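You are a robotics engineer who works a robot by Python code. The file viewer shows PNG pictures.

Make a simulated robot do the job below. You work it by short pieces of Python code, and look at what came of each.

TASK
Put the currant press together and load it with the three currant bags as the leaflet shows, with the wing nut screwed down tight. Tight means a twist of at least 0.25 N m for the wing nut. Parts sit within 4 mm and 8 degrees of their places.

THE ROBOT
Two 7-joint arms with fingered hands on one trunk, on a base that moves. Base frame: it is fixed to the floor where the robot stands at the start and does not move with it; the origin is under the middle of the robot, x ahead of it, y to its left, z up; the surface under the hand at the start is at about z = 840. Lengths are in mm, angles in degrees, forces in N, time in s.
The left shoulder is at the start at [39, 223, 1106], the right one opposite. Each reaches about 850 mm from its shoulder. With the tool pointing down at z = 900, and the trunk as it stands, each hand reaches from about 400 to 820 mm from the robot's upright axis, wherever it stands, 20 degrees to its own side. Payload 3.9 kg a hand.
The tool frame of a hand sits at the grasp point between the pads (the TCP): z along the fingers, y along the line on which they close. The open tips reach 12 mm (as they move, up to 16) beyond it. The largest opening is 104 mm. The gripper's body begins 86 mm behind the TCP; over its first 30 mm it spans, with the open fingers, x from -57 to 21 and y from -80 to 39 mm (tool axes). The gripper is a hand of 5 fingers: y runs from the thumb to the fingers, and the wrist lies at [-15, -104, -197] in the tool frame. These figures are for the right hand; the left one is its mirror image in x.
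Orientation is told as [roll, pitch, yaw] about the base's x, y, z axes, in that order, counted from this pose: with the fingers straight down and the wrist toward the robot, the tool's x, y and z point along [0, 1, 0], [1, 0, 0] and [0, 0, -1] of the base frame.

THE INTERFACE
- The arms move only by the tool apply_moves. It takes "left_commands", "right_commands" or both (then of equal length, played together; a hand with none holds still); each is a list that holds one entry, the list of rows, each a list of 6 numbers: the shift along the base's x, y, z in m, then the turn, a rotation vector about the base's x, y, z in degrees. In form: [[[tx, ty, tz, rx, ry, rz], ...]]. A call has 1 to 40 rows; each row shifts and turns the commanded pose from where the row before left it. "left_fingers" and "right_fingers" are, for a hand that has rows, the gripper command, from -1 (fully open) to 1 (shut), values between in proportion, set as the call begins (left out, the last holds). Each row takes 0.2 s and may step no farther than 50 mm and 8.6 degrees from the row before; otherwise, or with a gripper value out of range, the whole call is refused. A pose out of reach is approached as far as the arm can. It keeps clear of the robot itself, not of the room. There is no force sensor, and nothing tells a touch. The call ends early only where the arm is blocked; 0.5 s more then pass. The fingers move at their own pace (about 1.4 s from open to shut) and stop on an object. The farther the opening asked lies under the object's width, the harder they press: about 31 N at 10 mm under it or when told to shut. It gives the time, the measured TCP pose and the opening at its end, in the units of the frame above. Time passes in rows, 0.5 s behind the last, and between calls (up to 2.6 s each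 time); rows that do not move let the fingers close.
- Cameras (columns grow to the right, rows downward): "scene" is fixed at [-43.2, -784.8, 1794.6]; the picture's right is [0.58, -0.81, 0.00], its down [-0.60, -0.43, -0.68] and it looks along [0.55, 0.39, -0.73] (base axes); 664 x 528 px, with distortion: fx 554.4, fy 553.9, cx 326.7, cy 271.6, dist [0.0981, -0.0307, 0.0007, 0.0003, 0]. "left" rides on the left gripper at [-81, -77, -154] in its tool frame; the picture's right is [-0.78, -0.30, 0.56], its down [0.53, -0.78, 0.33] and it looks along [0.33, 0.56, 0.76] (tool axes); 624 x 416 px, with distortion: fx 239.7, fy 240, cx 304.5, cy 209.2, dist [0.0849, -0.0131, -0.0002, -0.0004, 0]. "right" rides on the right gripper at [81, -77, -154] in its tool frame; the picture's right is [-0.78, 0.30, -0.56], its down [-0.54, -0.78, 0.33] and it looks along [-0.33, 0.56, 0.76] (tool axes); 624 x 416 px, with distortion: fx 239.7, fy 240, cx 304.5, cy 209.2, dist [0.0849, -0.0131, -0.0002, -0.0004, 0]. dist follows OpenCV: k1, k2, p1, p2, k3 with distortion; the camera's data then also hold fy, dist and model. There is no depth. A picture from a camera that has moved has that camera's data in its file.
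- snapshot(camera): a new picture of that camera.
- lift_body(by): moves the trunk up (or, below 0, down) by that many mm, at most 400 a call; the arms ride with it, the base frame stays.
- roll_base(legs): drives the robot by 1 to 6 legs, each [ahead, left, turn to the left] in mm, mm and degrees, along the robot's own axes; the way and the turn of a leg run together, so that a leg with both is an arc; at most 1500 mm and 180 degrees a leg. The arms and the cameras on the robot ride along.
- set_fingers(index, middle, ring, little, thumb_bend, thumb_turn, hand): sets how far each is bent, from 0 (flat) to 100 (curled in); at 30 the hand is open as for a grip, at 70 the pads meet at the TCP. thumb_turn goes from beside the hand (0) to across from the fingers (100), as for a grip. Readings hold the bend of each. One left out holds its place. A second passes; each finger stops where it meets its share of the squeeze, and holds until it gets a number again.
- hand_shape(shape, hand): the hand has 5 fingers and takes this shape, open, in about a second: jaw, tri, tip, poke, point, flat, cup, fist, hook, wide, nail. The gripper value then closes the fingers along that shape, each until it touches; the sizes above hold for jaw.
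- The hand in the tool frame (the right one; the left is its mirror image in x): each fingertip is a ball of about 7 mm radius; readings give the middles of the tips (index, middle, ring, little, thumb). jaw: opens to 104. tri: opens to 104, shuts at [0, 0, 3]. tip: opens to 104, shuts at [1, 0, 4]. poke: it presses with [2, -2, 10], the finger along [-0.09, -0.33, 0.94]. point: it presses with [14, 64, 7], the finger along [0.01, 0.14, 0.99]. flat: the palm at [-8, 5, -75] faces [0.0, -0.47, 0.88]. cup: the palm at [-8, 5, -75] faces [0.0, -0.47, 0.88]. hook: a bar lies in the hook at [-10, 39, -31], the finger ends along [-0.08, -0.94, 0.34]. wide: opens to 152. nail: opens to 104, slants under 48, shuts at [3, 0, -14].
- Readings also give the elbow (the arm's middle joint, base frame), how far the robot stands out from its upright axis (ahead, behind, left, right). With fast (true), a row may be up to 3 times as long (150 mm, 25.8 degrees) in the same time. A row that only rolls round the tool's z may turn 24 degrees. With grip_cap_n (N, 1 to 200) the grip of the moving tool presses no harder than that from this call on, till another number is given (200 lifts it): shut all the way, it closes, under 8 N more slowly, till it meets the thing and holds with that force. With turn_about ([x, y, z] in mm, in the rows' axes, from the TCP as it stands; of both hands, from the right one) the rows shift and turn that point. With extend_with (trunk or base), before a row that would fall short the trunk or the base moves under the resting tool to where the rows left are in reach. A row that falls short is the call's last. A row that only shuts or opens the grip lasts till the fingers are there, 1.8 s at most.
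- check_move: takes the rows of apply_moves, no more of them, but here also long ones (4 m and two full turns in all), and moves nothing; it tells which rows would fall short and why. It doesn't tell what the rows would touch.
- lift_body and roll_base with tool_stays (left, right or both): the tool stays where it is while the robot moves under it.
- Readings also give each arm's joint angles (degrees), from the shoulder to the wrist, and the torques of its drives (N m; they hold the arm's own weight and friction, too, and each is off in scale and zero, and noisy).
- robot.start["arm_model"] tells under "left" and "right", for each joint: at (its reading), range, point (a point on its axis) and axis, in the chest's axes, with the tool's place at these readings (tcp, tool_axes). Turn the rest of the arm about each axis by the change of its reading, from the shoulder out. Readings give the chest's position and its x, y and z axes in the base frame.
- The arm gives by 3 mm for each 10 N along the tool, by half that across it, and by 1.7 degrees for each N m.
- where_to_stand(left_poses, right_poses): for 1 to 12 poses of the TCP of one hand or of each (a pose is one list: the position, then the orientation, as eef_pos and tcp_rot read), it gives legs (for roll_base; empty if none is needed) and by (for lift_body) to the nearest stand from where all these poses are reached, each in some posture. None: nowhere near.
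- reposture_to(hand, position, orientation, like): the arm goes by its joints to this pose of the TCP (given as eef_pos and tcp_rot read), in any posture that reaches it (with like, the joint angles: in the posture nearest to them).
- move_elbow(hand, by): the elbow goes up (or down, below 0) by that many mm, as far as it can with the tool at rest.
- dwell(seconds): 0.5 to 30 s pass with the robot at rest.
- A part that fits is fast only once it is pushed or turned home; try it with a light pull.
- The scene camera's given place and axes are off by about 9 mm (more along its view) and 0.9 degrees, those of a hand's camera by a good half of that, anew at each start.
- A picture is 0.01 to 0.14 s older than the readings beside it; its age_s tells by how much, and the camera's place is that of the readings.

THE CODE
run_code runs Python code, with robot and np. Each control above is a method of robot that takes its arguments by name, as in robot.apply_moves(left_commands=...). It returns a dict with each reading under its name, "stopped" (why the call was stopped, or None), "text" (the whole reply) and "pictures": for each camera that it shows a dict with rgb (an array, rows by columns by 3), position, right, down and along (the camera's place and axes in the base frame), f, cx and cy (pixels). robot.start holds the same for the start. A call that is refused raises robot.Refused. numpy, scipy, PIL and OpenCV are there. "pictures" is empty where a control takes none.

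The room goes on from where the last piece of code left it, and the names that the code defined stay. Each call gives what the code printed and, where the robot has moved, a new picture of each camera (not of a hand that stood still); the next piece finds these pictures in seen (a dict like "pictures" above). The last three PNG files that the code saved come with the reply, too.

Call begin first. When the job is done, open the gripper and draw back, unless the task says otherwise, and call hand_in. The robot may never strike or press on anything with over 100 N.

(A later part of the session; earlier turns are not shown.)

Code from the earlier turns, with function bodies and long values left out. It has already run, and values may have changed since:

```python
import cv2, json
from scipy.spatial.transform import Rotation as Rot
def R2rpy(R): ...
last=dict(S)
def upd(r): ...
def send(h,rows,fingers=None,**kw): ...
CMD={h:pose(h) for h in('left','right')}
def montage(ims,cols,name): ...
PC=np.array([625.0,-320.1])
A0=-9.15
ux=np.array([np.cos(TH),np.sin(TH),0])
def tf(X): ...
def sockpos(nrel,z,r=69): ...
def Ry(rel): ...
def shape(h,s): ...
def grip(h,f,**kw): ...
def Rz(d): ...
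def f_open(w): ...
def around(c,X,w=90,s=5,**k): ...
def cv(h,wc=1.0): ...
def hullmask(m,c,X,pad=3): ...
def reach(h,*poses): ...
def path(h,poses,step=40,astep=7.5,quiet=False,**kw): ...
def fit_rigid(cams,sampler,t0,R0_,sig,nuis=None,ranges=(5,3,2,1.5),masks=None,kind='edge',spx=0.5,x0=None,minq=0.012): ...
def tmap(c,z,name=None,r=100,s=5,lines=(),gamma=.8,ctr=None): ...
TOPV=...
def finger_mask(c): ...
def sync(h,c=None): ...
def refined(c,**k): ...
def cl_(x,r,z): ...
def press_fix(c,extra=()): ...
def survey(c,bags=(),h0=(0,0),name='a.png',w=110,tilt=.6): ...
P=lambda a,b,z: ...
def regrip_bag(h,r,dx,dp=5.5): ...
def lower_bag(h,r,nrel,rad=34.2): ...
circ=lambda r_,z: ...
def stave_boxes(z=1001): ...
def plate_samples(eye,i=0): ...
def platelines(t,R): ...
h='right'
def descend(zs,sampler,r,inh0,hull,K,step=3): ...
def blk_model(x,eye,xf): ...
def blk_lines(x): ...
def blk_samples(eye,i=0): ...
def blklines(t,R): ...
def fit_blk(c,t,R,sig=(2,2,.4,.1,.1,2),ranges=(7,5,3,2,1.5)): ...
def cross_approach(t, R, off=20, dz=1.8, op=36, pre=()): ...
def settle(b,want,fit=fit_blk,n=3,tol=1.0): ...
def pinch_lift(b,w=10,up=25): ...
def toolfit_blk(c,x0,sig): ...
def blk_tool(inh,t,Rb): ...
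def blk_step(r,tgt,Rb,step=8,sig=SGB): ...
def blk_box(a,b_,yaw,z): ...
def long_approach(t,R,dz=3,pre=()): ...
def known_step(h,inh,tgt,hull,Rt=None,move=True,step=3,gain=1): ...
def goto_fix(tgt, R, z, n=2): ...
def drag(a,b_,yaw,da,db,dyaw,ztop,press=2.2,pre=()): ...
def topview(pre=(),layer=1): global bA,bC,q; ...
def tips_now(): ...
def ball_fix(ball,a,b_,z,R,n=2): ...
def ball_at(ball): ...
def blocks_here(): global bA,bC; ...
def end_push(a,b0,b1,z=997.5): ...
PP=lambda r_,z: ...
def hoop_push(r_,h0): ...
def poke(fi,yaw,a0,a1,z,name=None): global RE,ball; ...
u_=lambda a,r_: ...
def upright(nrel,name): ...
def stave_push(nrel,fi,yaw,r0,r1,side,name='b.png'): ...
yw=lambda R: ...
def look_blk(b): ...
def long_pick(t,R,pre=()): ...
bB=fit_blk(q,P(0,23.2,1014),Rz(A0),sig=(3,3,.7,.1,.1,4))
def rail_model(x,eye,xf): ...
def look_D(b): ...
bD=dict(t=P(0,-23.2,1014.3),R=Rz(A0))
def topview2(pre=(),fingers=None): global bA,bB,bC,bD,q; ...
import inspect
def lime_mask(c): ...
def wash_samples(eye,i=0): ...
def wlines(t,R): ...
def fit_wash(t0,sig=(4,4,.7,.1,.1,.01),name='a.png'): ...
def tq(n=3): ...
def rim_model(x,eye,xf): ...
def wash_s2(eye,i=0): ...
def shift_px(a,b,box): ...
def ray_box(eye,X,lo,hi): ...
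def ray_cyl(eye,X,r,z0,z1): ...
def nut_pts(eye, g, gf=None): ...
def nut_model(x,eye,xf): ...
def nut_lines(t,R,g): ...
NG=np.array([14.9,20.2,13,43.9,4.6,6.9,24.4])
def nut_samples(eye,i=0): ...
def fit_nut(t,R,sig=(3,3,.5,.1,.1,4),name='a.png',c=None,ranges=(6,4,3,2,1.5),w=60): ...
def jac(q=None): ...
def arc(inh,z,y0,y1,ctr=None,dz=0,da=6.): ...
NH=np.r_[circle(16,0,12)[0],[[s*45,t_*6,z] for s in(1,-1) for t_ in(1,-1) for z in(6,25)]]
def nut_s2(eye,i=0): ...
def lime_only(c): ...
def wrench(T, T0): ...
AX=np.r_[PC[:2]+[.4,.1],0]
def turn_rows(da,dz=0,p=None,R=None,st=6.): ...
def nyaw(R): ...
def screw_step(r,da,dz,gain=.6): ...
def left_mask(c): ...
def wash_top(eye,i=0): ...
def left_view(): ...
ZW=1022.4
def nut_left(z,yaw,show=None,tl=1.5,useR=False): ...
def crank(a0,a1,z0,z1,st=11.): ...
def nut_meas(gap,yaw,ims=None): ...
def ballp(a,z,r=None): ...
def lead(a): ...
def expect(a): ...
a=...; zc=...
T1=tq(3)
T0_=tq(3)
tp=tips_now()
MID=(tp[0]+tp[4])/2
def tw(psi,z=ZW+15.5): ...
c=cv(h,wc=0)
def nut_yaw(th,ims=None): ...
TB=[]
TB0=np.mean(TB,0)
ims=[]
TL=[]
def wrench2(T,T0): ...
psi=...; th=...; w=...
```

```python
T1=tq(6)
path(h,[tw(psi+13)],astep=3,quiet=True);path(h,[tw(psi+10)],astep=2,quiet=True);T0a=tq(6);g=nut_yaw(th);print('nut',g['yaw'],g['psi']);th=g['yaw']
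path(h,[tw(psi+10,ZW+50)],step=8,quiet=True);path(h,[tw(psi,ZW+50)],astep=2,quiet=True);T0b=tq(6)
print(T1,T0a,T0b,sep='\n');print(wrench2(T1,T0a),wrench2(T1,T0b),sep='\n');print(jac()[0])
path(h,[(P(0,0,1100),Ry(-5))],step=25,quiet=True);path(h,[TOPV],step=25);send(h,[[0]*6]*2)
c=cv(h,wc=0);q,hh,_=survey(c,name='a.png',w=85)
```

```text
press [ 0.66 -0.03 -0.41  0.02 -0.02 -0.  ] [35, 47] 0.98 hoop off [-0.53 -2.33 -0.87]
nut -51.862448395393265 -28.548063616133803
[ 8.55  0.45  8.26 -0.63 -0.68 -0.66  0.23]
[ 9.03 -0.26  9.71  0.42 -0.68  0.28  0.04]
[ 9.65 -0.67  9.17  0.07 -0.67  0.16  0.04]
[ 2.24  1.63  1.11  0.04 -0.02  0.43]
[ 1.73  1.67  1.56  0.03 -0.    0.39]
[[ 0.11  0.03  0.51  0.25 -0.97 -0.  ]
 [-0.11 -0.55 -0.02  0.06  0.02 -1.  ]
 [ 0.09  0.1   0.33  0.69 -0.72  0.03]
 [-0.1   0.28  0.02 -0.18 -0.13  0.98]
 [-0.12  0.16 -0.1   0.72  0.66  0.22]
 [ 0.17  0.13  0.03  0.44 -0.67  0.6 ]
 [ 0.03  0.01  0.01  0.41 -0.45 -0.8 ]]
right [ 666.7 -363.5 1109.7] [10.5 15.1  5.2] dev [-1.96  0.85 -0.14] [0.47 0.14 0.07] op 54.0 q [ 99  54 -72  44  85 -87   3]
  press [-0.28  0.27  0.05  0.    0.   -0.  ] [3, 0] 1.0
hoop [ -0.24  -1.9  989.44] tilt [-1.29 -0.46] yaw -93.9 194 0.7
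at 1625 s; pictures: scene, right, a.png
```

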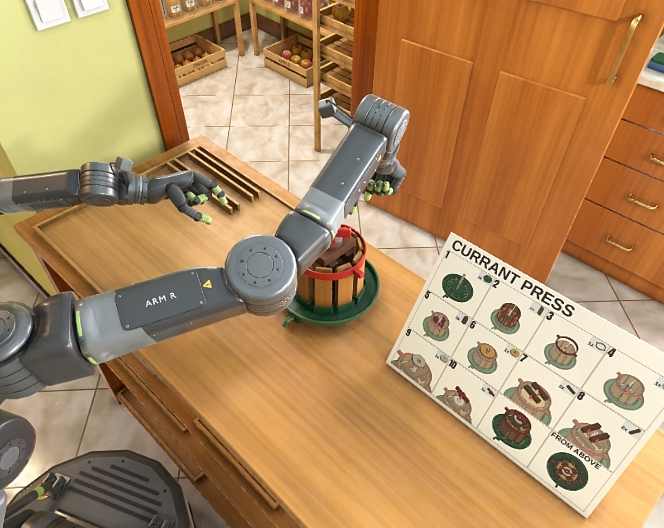

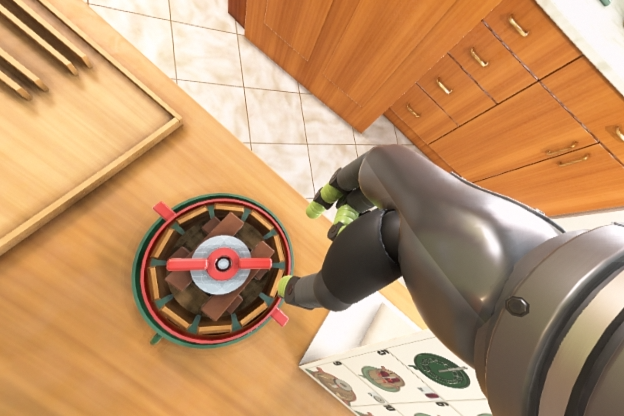

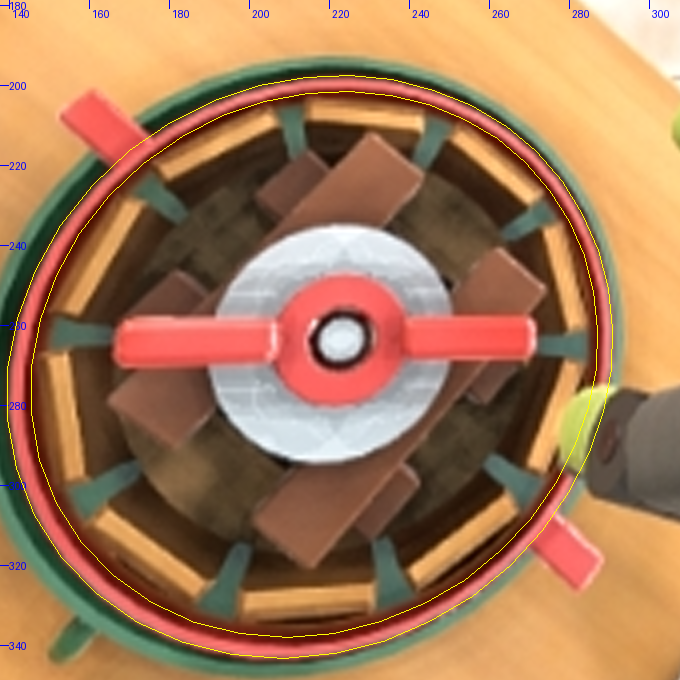

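```python
def blk_check(q,name='a.png'):
    m=finger_mask(q);hullmask(m,q,cl_(AX,31,1022.4),2);hullmask(m,q,AX+[0,0,ZW]+np.array([[s*45,t_*6,z] for s in(1,-1) for t_ in(1,-1) for z in(6,25)])@Rz(A0+th).T,2)
    L=[]
    for n_,b0 in(('B',bB),('D',bD)):
        b=fit_rigid([q],blk_samples,b0['t'],b0['R'],(3,3,.3,.1,.1,4),masks=[m],minq=.02,ranges=(4,3,2,1.5));e_=tf(b['t']-np.r_[PC[:2],0]);print(n_,e_,'yaw',round((nyaw(b['R'])+90)%180-90,1),b['n'],round(b['inl'],2))
    montage([tmap(q,1014.3,r=75,s=4,lines=[blk_box(0,23.4,0,1014.3),blk_box(0,-23.4,0,1014.3)]),tmap(q,994.7,r=75,s=4,lines=[blk_box(23.4,0,90,994.7),blk_box(-23.4,0,90,994.7)]),tmap(q,1002.8,r=75,s=4,lines=stave_boxes(1002.8))],3,name)
blk_check(q)
```

```text
B [   2.62   21.86 1014.47] yaw 1.5 26 1.0
D [  -0.03  -24.38 1014.6 ] yaw -1.7 45 0.91
at 1625 s; pictures: a.png
```

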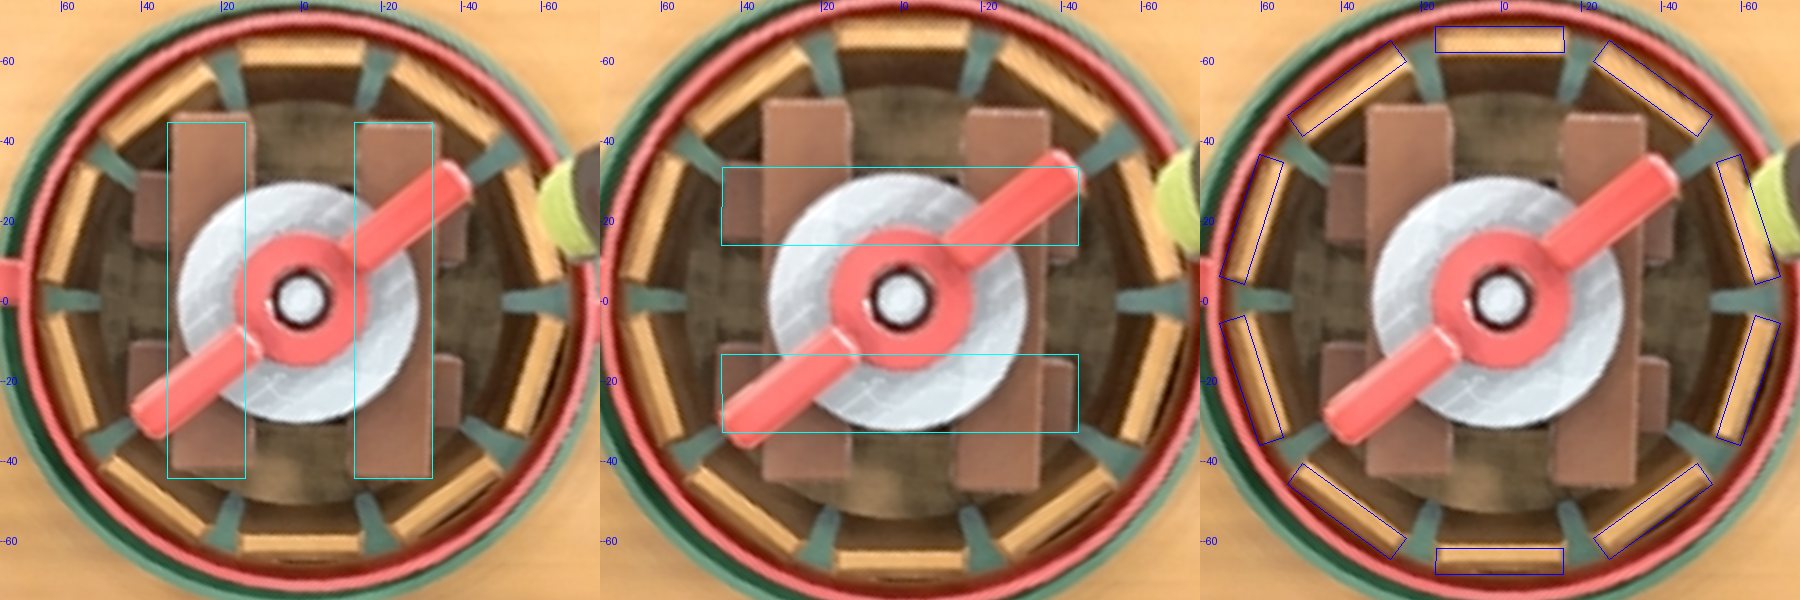

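```python
qPREV=q;print(th)
path(h,[(P(0,0,1100),Ry(-5)),tw(-17,1062)],step=20,quiet=True);send(h,[[0]*6]*2);c=cv(h,wc=0);print(tf(c['tcp'][0]+c['tcp'][1]@MID-AX),tips_now()[[0,4]].ravel())
path(h,[tw(-17)],step=5);path(h,[tw(-27)],astep=2.5,quiet=True);TB0=tq(4);g=nut_yaw(th);print(g['yaw'],g['psi']);ims=[]
for psi in (-35,-40,-44,-48):
    path(h,[tw(psi)],astep=2,quiet=True);T=tq(2);g=nut_yaw(th,ims);th=g['yaw'];w=wrench2(T,TB0)
    print(psi,'hand',round(g['psi'],1),'nut',round(th,1),'diff',round(g['psi']-th,1),round(g['inl'],2),'dT',T-TB0,'w',w,tips_now()[[0,4]].ravel())
    if w[5]>.7 or np.hypot(w[0],w[1])>9 or g['psi']-th<8: break
T1=(tq(3)*3+T*2)/5
path(h,[tw(psi+13)],astep=3,quiet=True);g=nut_yaw(th);th=g['yaw'];print('nut',th)
path(h,[tw(psi+13,ZW+50)],step=8,quiet=True);path(h,[tw(psi,ZW+50)],astep=2,quiet=True);T0b=tq(6);print(T1,T0b,wrench2(T1,T0b),sep='\n')
path(h,[(P(0,0,1100),Ry(-5))],step=25,quiet=True);path(h,[TOPV],step=25);send(h,[[0]*6]*2)
c=cv(h,wc=0);q,hh,_=survey(c,name='b.png',w=85);blk_check(q)
```

```text
-51.862448395393265
[  -0.27   -0.14 1061.09] [ -0.6  34.4   3.6  -0.9 -35.    3.2]
right [ 624.3 -319.5 1042.1] [  0.2  -0.5 -25.8] dev [-1.5   0.14  0.75] [-0.04 -0.54  0.35] op 54.0 q [ 91  68 -81  94  56 -82  66]
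  press [-0.59 -0.41 -0.5   0.03 -0.01 -0.  ] [28, 47] 0.96 hoop off [-0.35 -2.5  -0.98]
-51.98804932674735 -26.632486556835126
  press [-1.11 -0.21 -0.16  0.03 -0.01  0.  ] [29, 46] 0.97 hoop off [-0.48 -2.62 -0.65]
-35 hand -34.3 nut -52.0 diff 17.7 0.78 dT [ 0.76 -0.26  0.61  0.21 -0.18  0.43  0.22] w [-1.93 -1.06 -0.83 -0.01  0.01  0.14] [  0.1  34.    4.   -0.9 -34.4   2.8]
  press [-0.75 -0.51 -0.18  0.03 -0.02  0.  ] [32, 46] 0.99 hoop off [-0.56 -2.37 -0.58]
-40 hand -39.1 nut -56.2 diff 17.1 0.87 dT [ 0.87 -1.12  0.42 -0.6  -0.3   0.41  0.53] w [-3.18 -1.48 -0.51  0.02 -0.01  0.52] [  0.3  34.2   5.   -0.3 -34.1   3.2]
  press [-0.66  0.54 -0.12  0.04 -0.01 -0.  ] [31, 48] 0.97 hoop off [-0.5  -2.49 -0.67]
-44 hand -43.4 nut -61.0 diff 17.6 0.82 dT [ 0.87 -1.12  0.24 -0.5  -0.22  0.44  0.61] w [-3.23 -1.9  -0.26  0.02 -0.01  0.6 ] [ -0.7  34.8   3.5  -0.3 -35.2   3.6]
  press [-0.58  0.35  0.05  0.03 -0.01  0.  ] [30, 48] 0.99 hoop off [-0.45 -2.51 -0.48]
-48 hand -47.0 nut -64.8 diff 17.7 0.82 dT [ 1.21 -1.25  0.3  -0.45 -0.42  0.16  0.62] w [-2.5  -1.27 -1.51  0.07 -0.    0.66] [  0.5  33.8   3.1  -0.3 -35.2   3.6]
  press [-0.65  0.08  0.22  0.03 -0.02  0.  ] [40, 47] 0.98 hoop off [-0.44 -2.44 -0.68]
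nut -63.86469584682004
[10.18 -1.56  9.81 -0.6  -1.06  0.47  0.63]
[ 9.8  -1.01  9.02  0.05 -0.67  0.08  0.05]
[-3.4  -1.03 -0.36  0.   -0.    0.56]
right [ 668.4 -362.6 1108.3] [10.6 14.7  5.6] dev [-0.26  1.75 -1.54] [ 0.61 -0.25  0.45] op 53.8 q [100  54 -74  44  86 -87   3]
  press [ 0.63 -0.36 -0.09 -0.   -0.    0.  ] [2, 0] 1.0
hoop [ -0.74  -2.41 989.53] tilt [-1.73 -0.27] yaw -93.8 182 0.71
B [   2.79   22.33 1014.42] yaw -1.6 31 0.94
D [  -1.33  -24.46 1014.55] yaw -3.3 43 0.93
at 1651 s; pictures: scene, b.png, a.png
```

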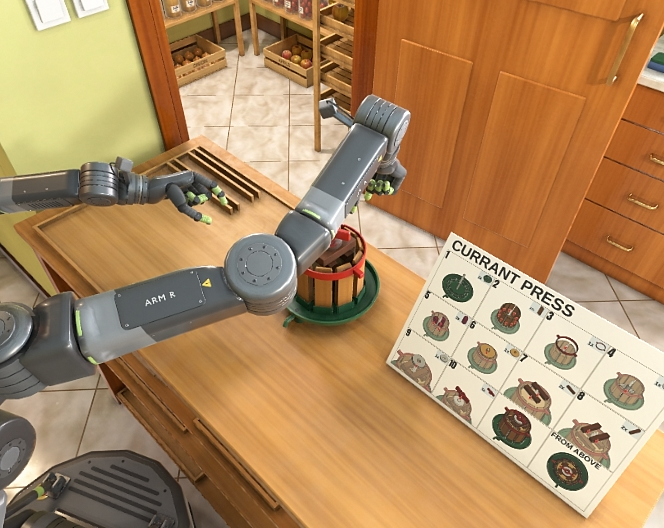

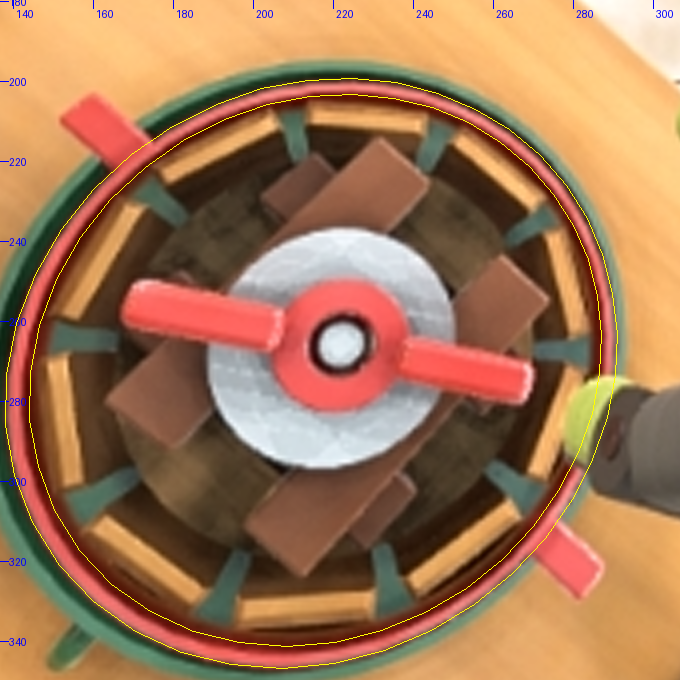

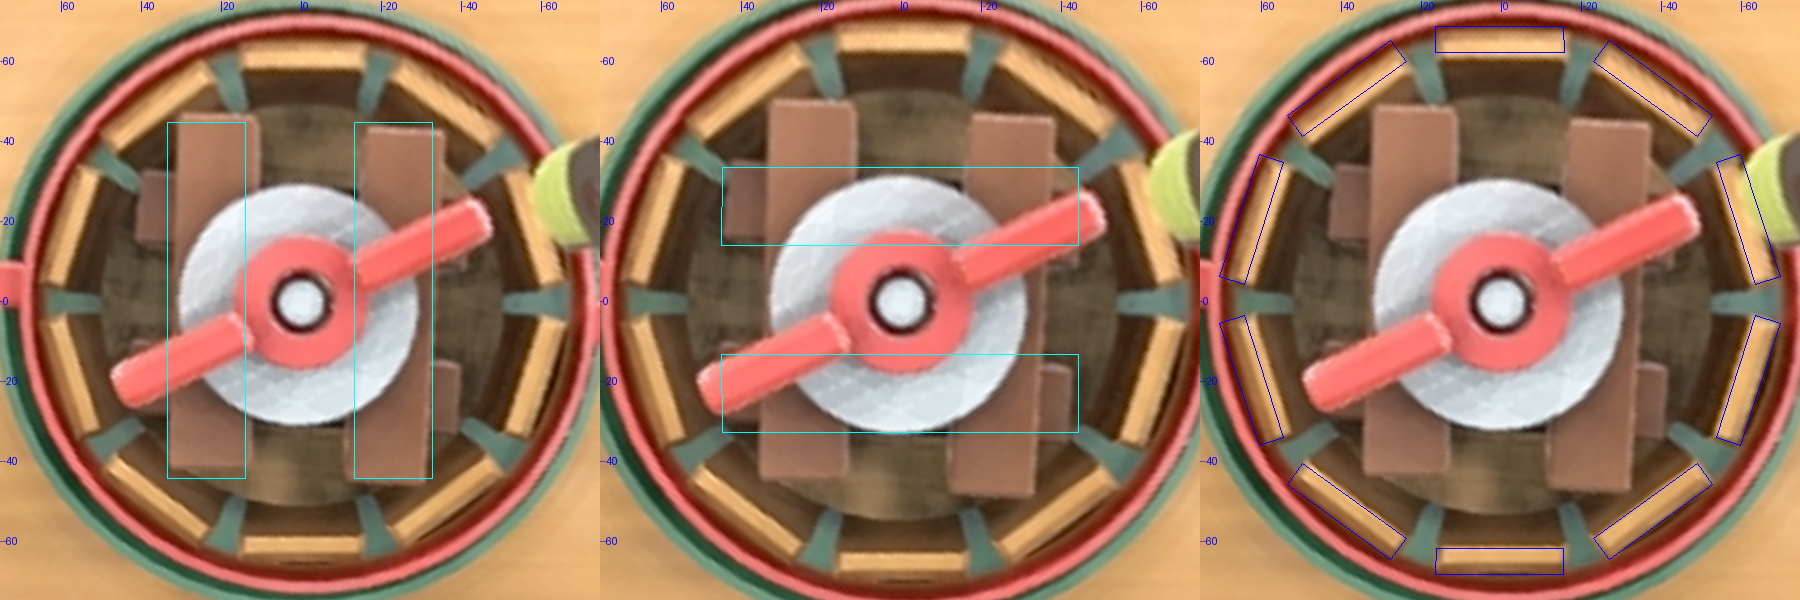

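```python
def stack_rot(qa,qb,tha,thb):
    S=3;r_=75;yy,xx=np.mgrid[0:2*r_*S,0:2*r_*S];a_=r_-yy/S;b_=r_-xx/S;rr=np.hypot(a_,b_);out=[]
    wing=np.zeros_like(rr,bool)
    for t_ in(tha,thb): wing|=(np.abs(-a_*np.sin(np.radians(t_))+b_*np.cos(np.radians(t_)))<9)&(rr<56)
    fing=(b_<-52)&(a_>0)
    for z,m in((1002.8,(rr>57)&(rr<72)&~fing),(1014.4,(rr>33)&(rr<59)&(np.abs(np.abs(b_)-23)<14)&(np.abs(a_)<50)&(np.abs(a_)>31)&~wing),(994.7,(np.abs(b_)>39)&(np.abs(b_)<49)&(np.abs(np.abs(a_)-23)<15)&~wing)):
        I=[cv2.cvtColor(tmap(q_,z,r=r_,s=S),cv2.COLOR_RGB2GRAY).astype(np.float32) for q_ in(qa,qb)]
        _,M=cv2.findTransformECC(I[0],I[1],np.eye(2,3,dtype=np.float32),cv2.MOTION_EUCLIDEAN,(3,100,1e-6),m.astype(np.uint8),5)
        ctr=np.array([r_*S,r_*S]);d_=(M[:,:2]@ctr+M[:,2]-ctr)/S;out.append([-np.degrees(np.arctan2(M[1,0],M[0,0])),-d_[1],-d_[0]])
    out=np.array(out);print('staves',out[0],'upper rel',out[1]-out[0],'lower rel',out[2]-out[0]);return out
q64=q;stack_rot(qPREV,q64,-52,-64)
upd(robot.dwell(seconds=15));c=cv(h,wc=0);q=refined(c,tops=False);stack_rot(q64,q,-64,-64)
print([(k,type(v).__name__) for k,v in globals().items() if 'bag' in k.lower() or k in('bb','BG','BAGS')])
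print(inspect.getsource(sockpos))
```

```text
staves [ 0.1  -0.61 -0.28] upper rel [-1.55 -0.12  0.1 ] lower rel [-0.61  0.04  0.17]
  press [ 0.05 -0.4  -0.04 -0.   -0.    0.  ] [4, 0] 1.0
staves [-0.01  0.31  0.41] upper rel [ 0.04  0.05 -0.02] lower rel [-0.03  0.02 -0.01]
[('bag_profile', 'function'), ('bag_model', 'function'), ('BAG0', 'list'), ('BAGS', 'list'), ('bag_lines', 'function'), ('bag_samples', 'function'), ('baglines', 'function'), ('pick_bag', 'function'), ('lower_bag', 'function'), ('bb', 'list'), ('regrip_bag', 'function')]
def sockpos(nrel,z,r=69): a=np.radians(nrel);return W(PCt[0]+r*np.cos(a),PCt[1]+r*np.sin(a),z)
at 1666 s; pictures: scene
```

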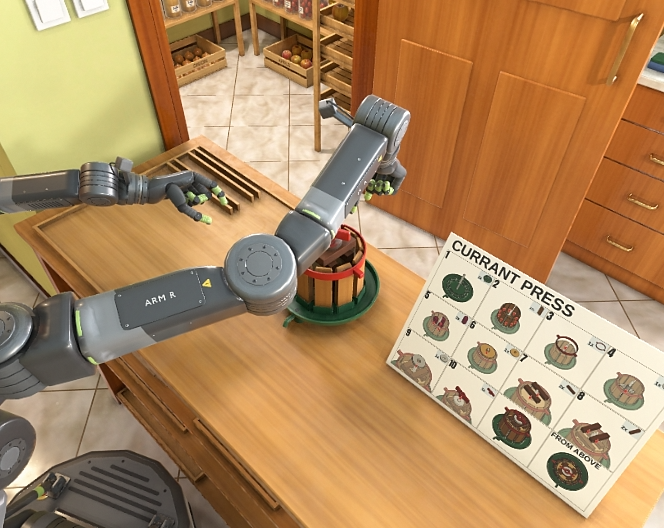

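```python
q64=q
path(h,[(P(0,0,1100),Ry(-5)),(P(0,0,1085),Ry(-55)),tw(-98,1065)],step=20,astep=8);send(h,[[0]*6]*2);c=cv(h,wc=0);er=c['tcp'][0]+c['tcp'][1]@MID-AX;print(tf(er),tips_now()[[0,4]].ravel())
path(h,[tw(-98)],step=5);path(h,[tw(-88)],astep=2.5,quiet=True);TB0=tq(2);g=nut_yaw(th);print(g['yaw'],g['psi']);ims=[]
for psi in (-81,-75,-69):
    path(h,[tw(psi)],astep=.5,quiet=True);T=np.array(last['right_joint torques']);g=nut_yaw(th+3,ims);th=g['yaw'];w=wrench2(T,TB0)
    print(psi,'hand',round(g['psi'],1),'nut',round(th,1),'diff',round(g['psi']-th,1),round(g['inl'],2),'w',w,tips_now()[[0,4]].ravel())
    if abs(w[5])>.9 or np.hypot(w[0],w[1])>10: break
path(h,[tw(psi-13)],astep=3,quiet=True);g=nut_yaw(th);th=g['yaw'];print('nut',th)
path(h,[tw(psi-13,ZW+50)],step=8,quiet=True);path(h,[(P(0,0,1100),Ry(-5))],step=25,quiet=True);upd(robot.move_elbow(hand=h,by=-45));path(h,[TOPV],step=25);send(h,[[0]*6]*2)
c=cv(h,wc=0);q,hh,_=survey(c,name='b.png',w=85);blk_check(q);stack_rot(q64,q,-64,th);
```

```text
right [ 625.2 -318.4 1068.6] [   0.1   -0.1 -106.9] dev [-0.62  1.94  0.15] [-0.12 -0.07  0.25] op 53.8 q [ 110   40 -111   57   78 -115  129]
[   0.07    2.15 1064.71] [ -0.4  33.6   3.8  -0.6 -34.7   3.1]
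right [ 623.6 -318.1 1040.9] [   0.2   -0.4 -107. ] dev [-2.22  2.24 -0.45] [-0.44 -0.07  0.15] op 53.8 q [ 108   41 -113   59   80 -112  132]
  press [-1.6   0.67 -0.28  0.01 -0.01 -0.  ] [30, 45] 0.96 hoop off [-0.77 -2.15 -0.44]
-63.99836297277372 -87.91320758160636
  press [-0.45  0.92 -0.46  0.01 -0.01 -0.  ] [29, 46] 0.96 hoop off [-0.84 -2.09 -0.78]
-81 hand -80.9 nut -64.0 diff -17.0 0.79 w [ 0.49  0.88  1.24  0.02 -0.01 -0.23] [ -1.1  33.9   3.4   1.6 -36.2   2.8]
  press [-0.65 -0.11 -0.69  0.   -0.01 -0.  ] [29, 49] 0.99 hoop off [-0.71 -1.9  -0.89]
-75 hand -75.2 nut -56.8 diff -18.4 0.77 w [ 1.23 -0.29  1.11  0.03  0.   -0.55] [  0.6  33.9   3.6  -1.9 -35.2   3.4]
  press [-0.65  0.26 -0.44  0.02 -0.02 -0.  ] [28, 46] 0.99 hoop off [-0.66 -2.07 -0.62]
-69 hand -69.2 nut -50.3 diff -19.0 0.81 w [-0.17 -1.63  1.8   0.09  0.02 -0.4 ] [  0.6  33.9   3.6  -0.1 -34.9   3.6]
  press [-0.99  0.48 -0.2   0.02 -0.    0.  ] [37, 46] 0.99 hoop off [-0.66 -2.17 -0.38]
nut -49.979757940263454
right [ 667.5 -362.5 1108.6] [10.5 14.7  5.7] dev [-1.16  1.85 -1.24] [ 0.51 -0.25  0.57] op 53.2 q [104  55 -82  44  91 -85   3]
  press [ 0.55 -0.55 -0.11 -0.   -0.    0.  ] [5, 0] 1.0
hoop [ -0.4   -1.99 989.72] tilt [-1.68 -0.18] yaw -93.7 179 0.79
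B [   2.45   22.04 1014.4 ] yaw 1.5 27 0.93
D [  -0.44  -23.98 1014.53] yaw -1.8 41 0.98
staves [ 0.02 -0.06  0.07] upper rel [ 1.36 -0.05 -0.04] lower rel [ 0.46 -0.   -0.04]
at 1691 s; pictures: scene, b.png, a.png
```

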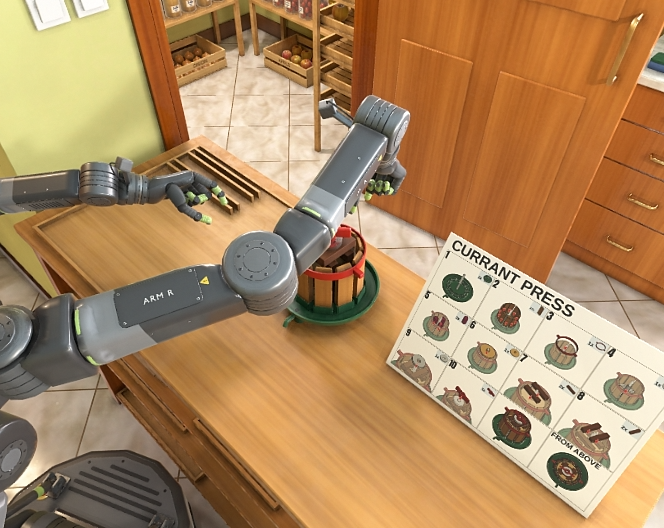

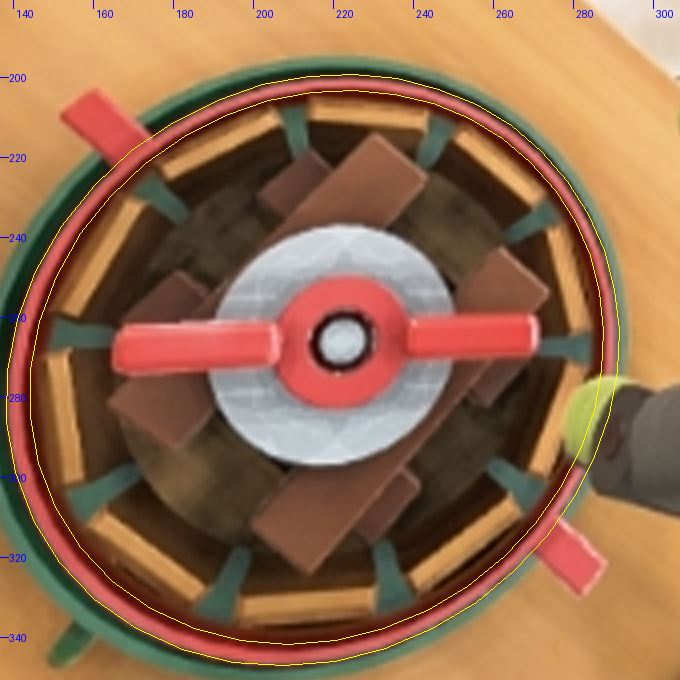

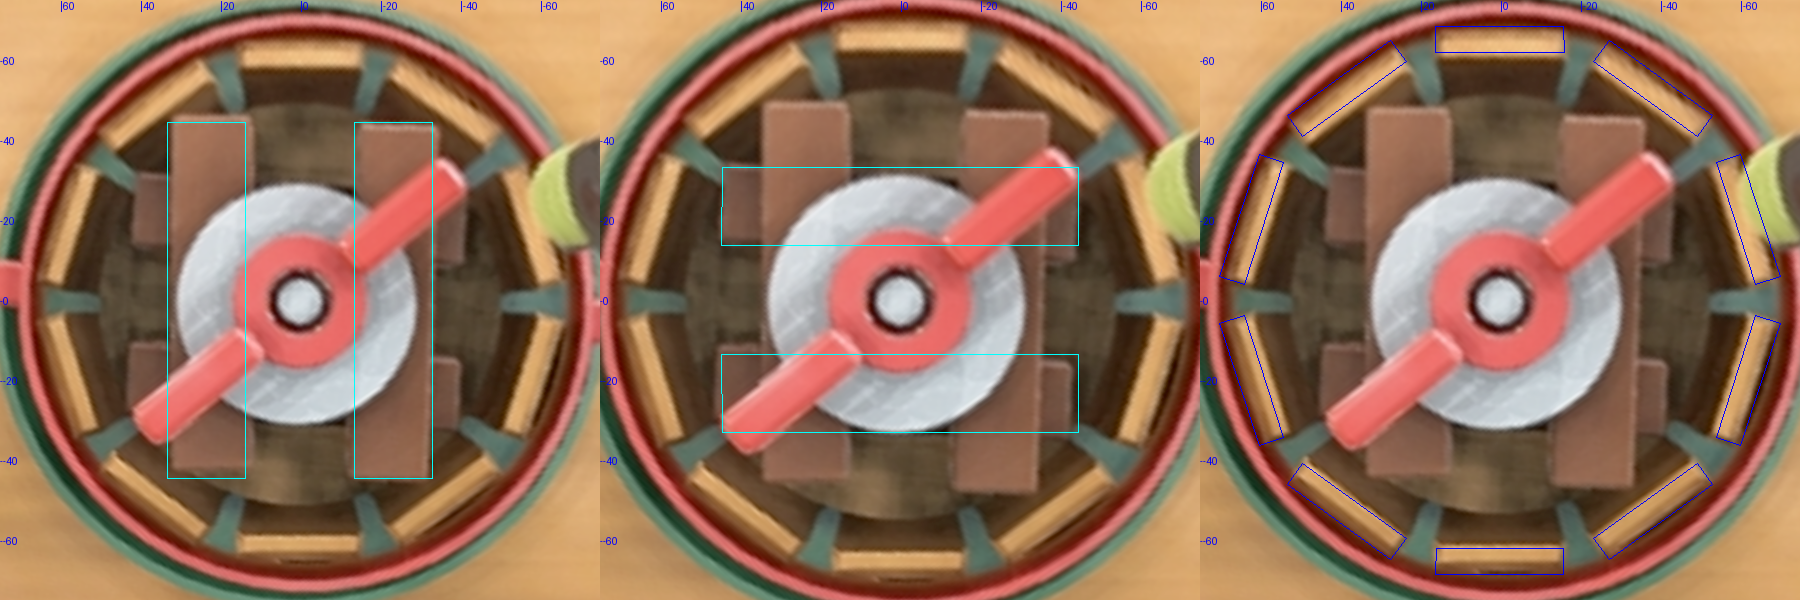

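```python
q50=q
path(h,[(P(0,0,1100),Ry(-5)),(P(0,0,1085),Ry(-55)),tw(-85,1065)],step=20,astep=8);send(h,[[0]*6]*2)
path(h,[tw(-85)],step=5);ims=[];psi=-85
for p1 in (-65,-40,-10,25,64):
    path(h,[tw(p_) for p_ in np.linspace(psi,p1,int((p1-psi)/3)+1)[1:]],astep=3.5,quiet=True);psi=p1;g=nut_yaw(psi+20,ims);th=g['yaw']
    print(psi,'hand',round(g['psi'],1),'nut',round(th,1),round(g['inl'],2),last['right_joint torques'],tips_now()[[0,4]].ravel())
    assert 12<th-g['psi']<30
path(h,[tw(psi-10)],astep=3,quiet=True);g=nut_yaw(th);th=g['yaw'];print('nut',th)
path(h,[tw(psi-10,ZW+50)],step=8,quiet=True);path(h,[(P(0,0,1100),Ry(-5))],step=25,quiet=True);shape(h,'poke');path(h,[TOPV],step=25);send(h,[[0]*6]*2)
c=cv(h,wc=0);q,hh,_=survey(c,name='b.png',w=85);blk_check(q);stack_rot(q50,q,-50,th);
```

```text
right [ 624.2 -318.2 1066.8] [ -0.3  -0.2 -93.8] dev [-1.68  2.04 -1.65] [-0.18  0.31  0.35] op 53.2 q [ 108   45 -103   66   70 -115  120]
right [ 623.5 -318.9 1043.5] [ -0.3  -0.3 -93.8] dev [-2.38  1.34  2.15] [-0.28  0.32  0.35] op 53.2 q [ 109   45 -111   68   74 -109  124]
  press [-0.6   1.35 -0.02  0.03 -0.01 -0.  ] [29, 43] 0.99 hoop off [-0.48 -2.13 -0.41]
-65 hand -65.3 nut -49.8 0.72 [9.53, -2.98, 8.11, -1.17, -0.44, -0.16, -0.12] [ -1.6  34.4   3.7   2.4 -35.3   3.2]
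  press [-0.16  0.49 -0.35  0.04 -0.02 -0.  ] [28, 44] 0.99 hoop off [-0.52 -2.22 -0.72]
-40 hand -39.8 nut -18.3 0.75 [9.55, -3.49, 9.5, -1.62, -0.62, -0.02, -0.13] [  0.8  34.2   4.2  -1.1 -35.    2.6]
  press [-0.03 -0.53 -0.44  0.03  0.    0.  ] [28, 43] 0.97 hoop off [-0.26 -2.43 -0.99]
-10 hand -10.0 nut 11.5 0.72 [7.3, -3.71, 10.37, -0.69, -0.46, 0.88, 0.09] [ -0.2  33.6   3.8  -0.1 -35.3   2.9]
  press [ 0.22  0.31 -0.35  0.05 -0.01  0.  ] [35, 31] 0.98 hoop off [-0.37 -1.81 -0.65]
25 hand 25.3 nut 46.7 0.79 [7.16, -4.13, 10.65, -0.25, 0.06, 1.07, 0.1] [ -0.2  33.6   3.8  -0.1 -35.3   2.9]
  press [ 1.    0.13 -0.82  0.04 -0.01  0.  ] [33, 33] 1.0 hoop off [ 0.31 -1.55 -1.08]
64 hand 64.2 nut 84.3 0.67 [8.27, -2.01, 9.47, -0.43, 0.58, 0.25, -0.05] [ -0.2  33.6   3.8  -0.1 -35.3   2.9]
  press [ 1.28 -0.38 -0.34  0.03 -0.02 -0.  ] [31, 31] 1.0 hoop off [ 0.06 -1.77 -0.35]
nut 85.70103871551879
right [ 668.4 -362.8 1110.7] [10.4 14.8  5.3] dev [-0.26  1.55  0.86] [ 0.4  -0.16  0.2 ] op 0.0 q [109  55 -95  45 100 -81   3]
  press [ 0.42 -0.93 -0.13 -0.01 -0.    0.  ] [5, 0] 1.0
hoop [ -0.13  -1.93 990.81] tilt [-1.8   0.52] yaw -93.8 183 0.78
B [   2.21   22.91 1014.49] yaw 0.3 34 0.88
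D [  -0.06  -24.17 1014.57] yaw -1.6 43 0.93
staves [-0.05  0.27  0.06] upper rel [ 0.29  0.02 -0.09] lower rel [ 0.08 -0.01 -0.18]
at 1718 s; pictures: scene, right, b.png, a.png
```

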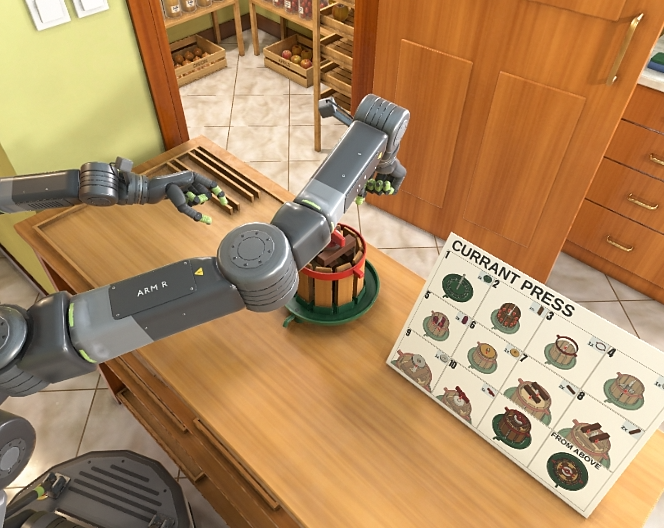

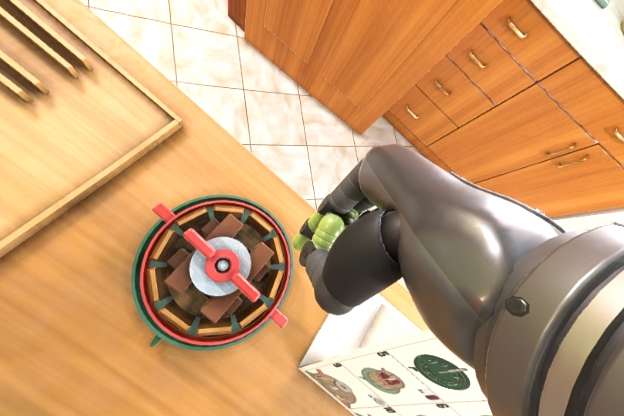

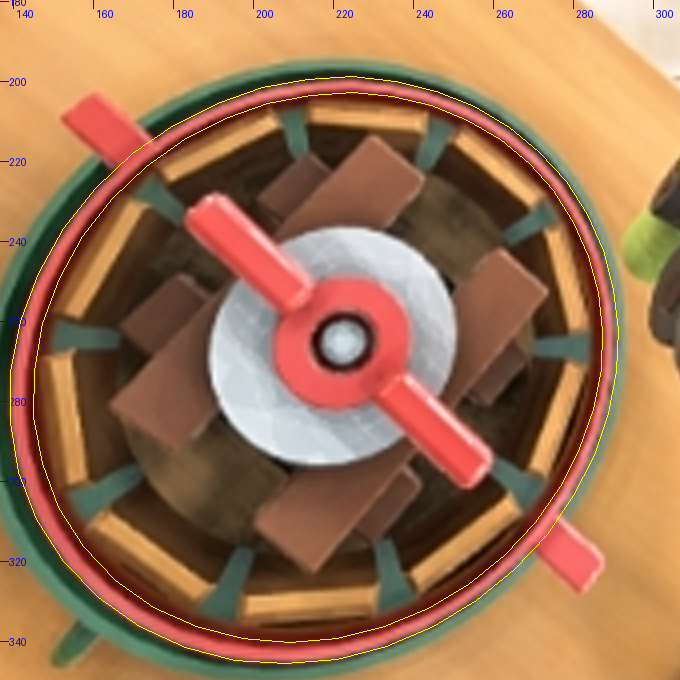

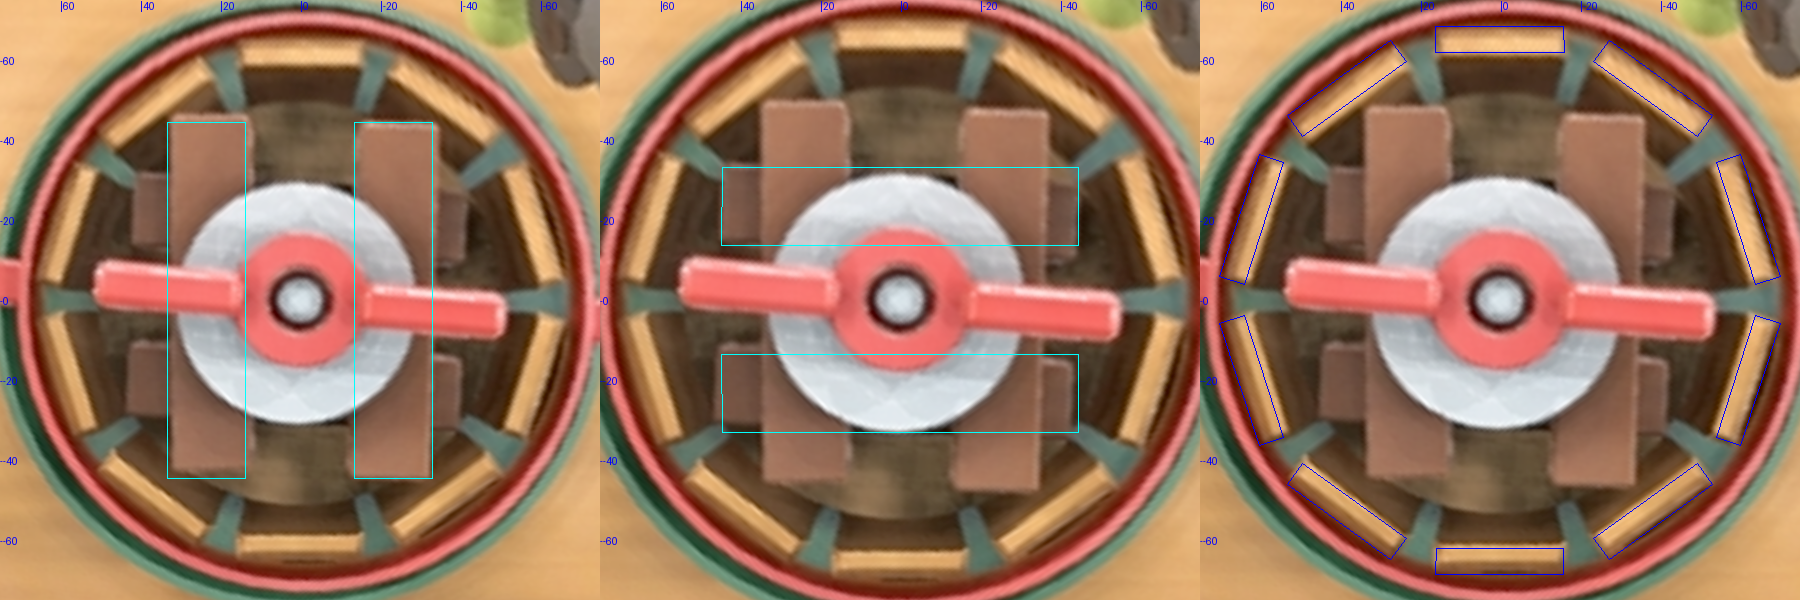

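```python
qL=q
RE=Ry(0)@Rot.from_euler('x',20,degrees=True).as_matrix();ball=np.array([2.2,.5,3.3]);print(tips_now()[0],RE@[0,-45,-37])
ps=[(P(58,23,1085)-RE@ball,RE),(P(58,23,1025)-RE@ball,RE)]
print(reach(h,*ps,(P(50,23,1011)-RE@ball,RE)))
path(h,ps,step=15);ball_fix(ball,58,23,1018,RE,n=3)
p,R=CMD[h];T0_=tq(2);path(h,[(p-[0,0,6.5],R)],step=2);T=tq(2);c,e_=ball_at(ball);print(e_,wrench(T,T0_))
cl=cv('left',wc=0)
montage([around(c,P(40,23,1015),w=80,s=4,gamma=.8),around(cl,P(30,23,1030),w=64,s=5,gamma=.8)],2,'a.png')
```

```text
[ 2.3 -0.3  2.5] [-29.25   4.71  50.16]
True
right [ 684.5 -308.6 1026.4] [ 0.1 19.9 -8.9] dev [-1.72  0.29 -1.87] [ 0.08 -0.11  0.22] op 0.0 q [ 103   47 -102   48   91  -77   24]
  press [ 0.03 -0.79 -0.52  0.02  0.   -0.  ] [38, 35] 0.97 hoop off [-0.08 -1.61 -0.17]
   e [ 1.59 -1.02 -5.93]
  press [ 0.01 -0.13 -0.23  0.03  0.01  0.  ] [39, 31] 0.99 hoop off [-0.11 -1.88 -0.13]
   e [-0.08 -0.61 -0.36]
right [ 687.5 -310.  1017.1] [ 0.1 19.9 -8.9] dev [-0.12  0.16  1.26] [ 0.08 -0.11  0.22] op 0.0 q [ 101   47 -102   48   92  -75   24]
  press [-0.11 -0.45 -0.03  0.03  0.02 -0.  ] [34, 29] 0.97 hoop off [-0.22 -2.05 -0.11]
[  59.12   23.15 1013.46] [ 0.37 -0.23 -0.86  0.1   0.06  0.09]
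at 1725 s; pictures: scene, right, a.png
```

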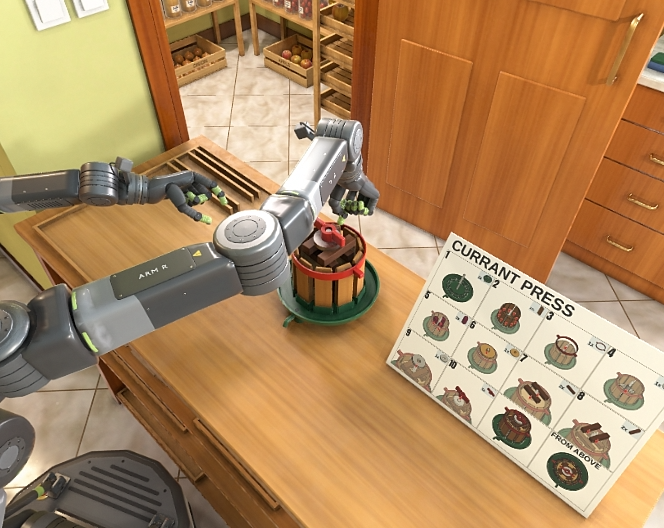

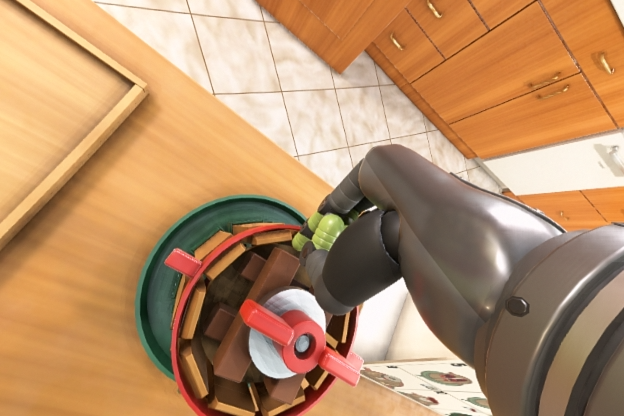

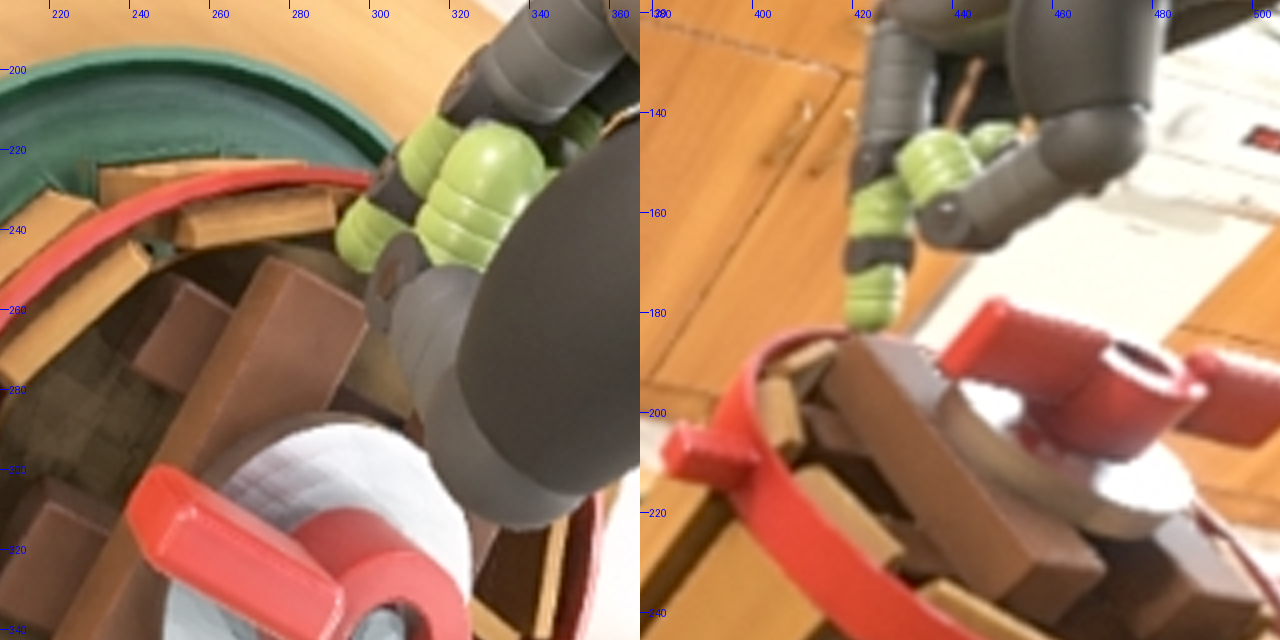

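```python
def B_now():
    c=cv(h,wc=0);m=finger_mask(c);hullmask(m,c,c['tcp'][0]+np.array([[x_,y_,z_] for x_ in(-8,18) for y_,z_ in((-60,-45),(-20,-20),(8,10),(-8,10),(10,-40))])@c['tcp'][1].T,1)
    n_=fit_rigid([c],nut_s2,AX+[0,0,ZW+1.8],Rz(A0+th),(1.5,1.5,.3,.2,.2,3),masks=[m],ranges=(3,2,1.5),minq=.04);o=(n_['t']-AX)*[1,1,0]
    hullmask(m,c,np.r_[cl_(AX+o,30.5,1022.4),cl_(AX+o,30.5,1014.4)],2);hullmask(m,c,n_['t']+np.array([[s*45,t_*6,z] for s in(1,-1) for t_ in(1,-1) for z in(6,25)])@n_['R'].T,2)
    b=fit_rigid([c],blk_samples,BT[0]+o,BT[1],(3,3,.2,.1,.1,4),masks=[m],minq=.02,ranges=(4,3,2,1.5));BT[:]=[b['t']-o,b['R']]
    e_=tf(b['t']-o-AX);bl=tf(c['tcp'][0]+c['tcp'][1]@tips_now()[0]-o-AX);print('B',e_,round((nyaw(b['R'])+90)%180-90,1),b['n'],round(b['inl'],2),'ball',bl,'o',o);return c,e_
BT=[P(2.1,22.6,1014.4),bB['R']]
p,R=CMD[h];p=p-[0,0,2];path(h,[(p,R)],step=2,quiet=True);c,e0=B_now();c0=c
for s_ in (4,5.5,7,8,9,10,11,12):
    path(h,[(p-ux*s_,R)],step=1,quiet=True);send(h,[[0]*6]);c,e_=B_now()
    if e_[0]<e0[0]-2.2: break
montage([around(c_,P(30,23,1015),w=80,s=4,gamma=.8) for c_ in(c0,c)],2,'a.png')
```

```text
B [   2.75   24.62 1014.4 ] 0.5 57 0.86 ball [  58.32   24.23 1011.99] o [-0.93 -0.75  0.  ]
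B [   2.57   24.74 1014.41] 0.5 53 0.81 ball [  54.88   23.96 1012.1 ] o [-0.42 -1.85  0.  ]
B [   2.56   24.7  1014.42] 0.5 52 0.88 ball [  53.59   24.51 1011.95] o [-0.21 -1.2   0.  ]
B [   1.67   24.51 1014.43] 0.7 52 0.88 ball [  51.72   24.32 1011.  ] o [-1.04 -0.59  0.  ]
B [  -0.34   24.91 1014.46] 0.8 55 0.91 ball [  50.92   24.17 1011.84] o [-0.68 -1.62  0.  ]
at 1731 s; pictures: scene, right, a.png
```

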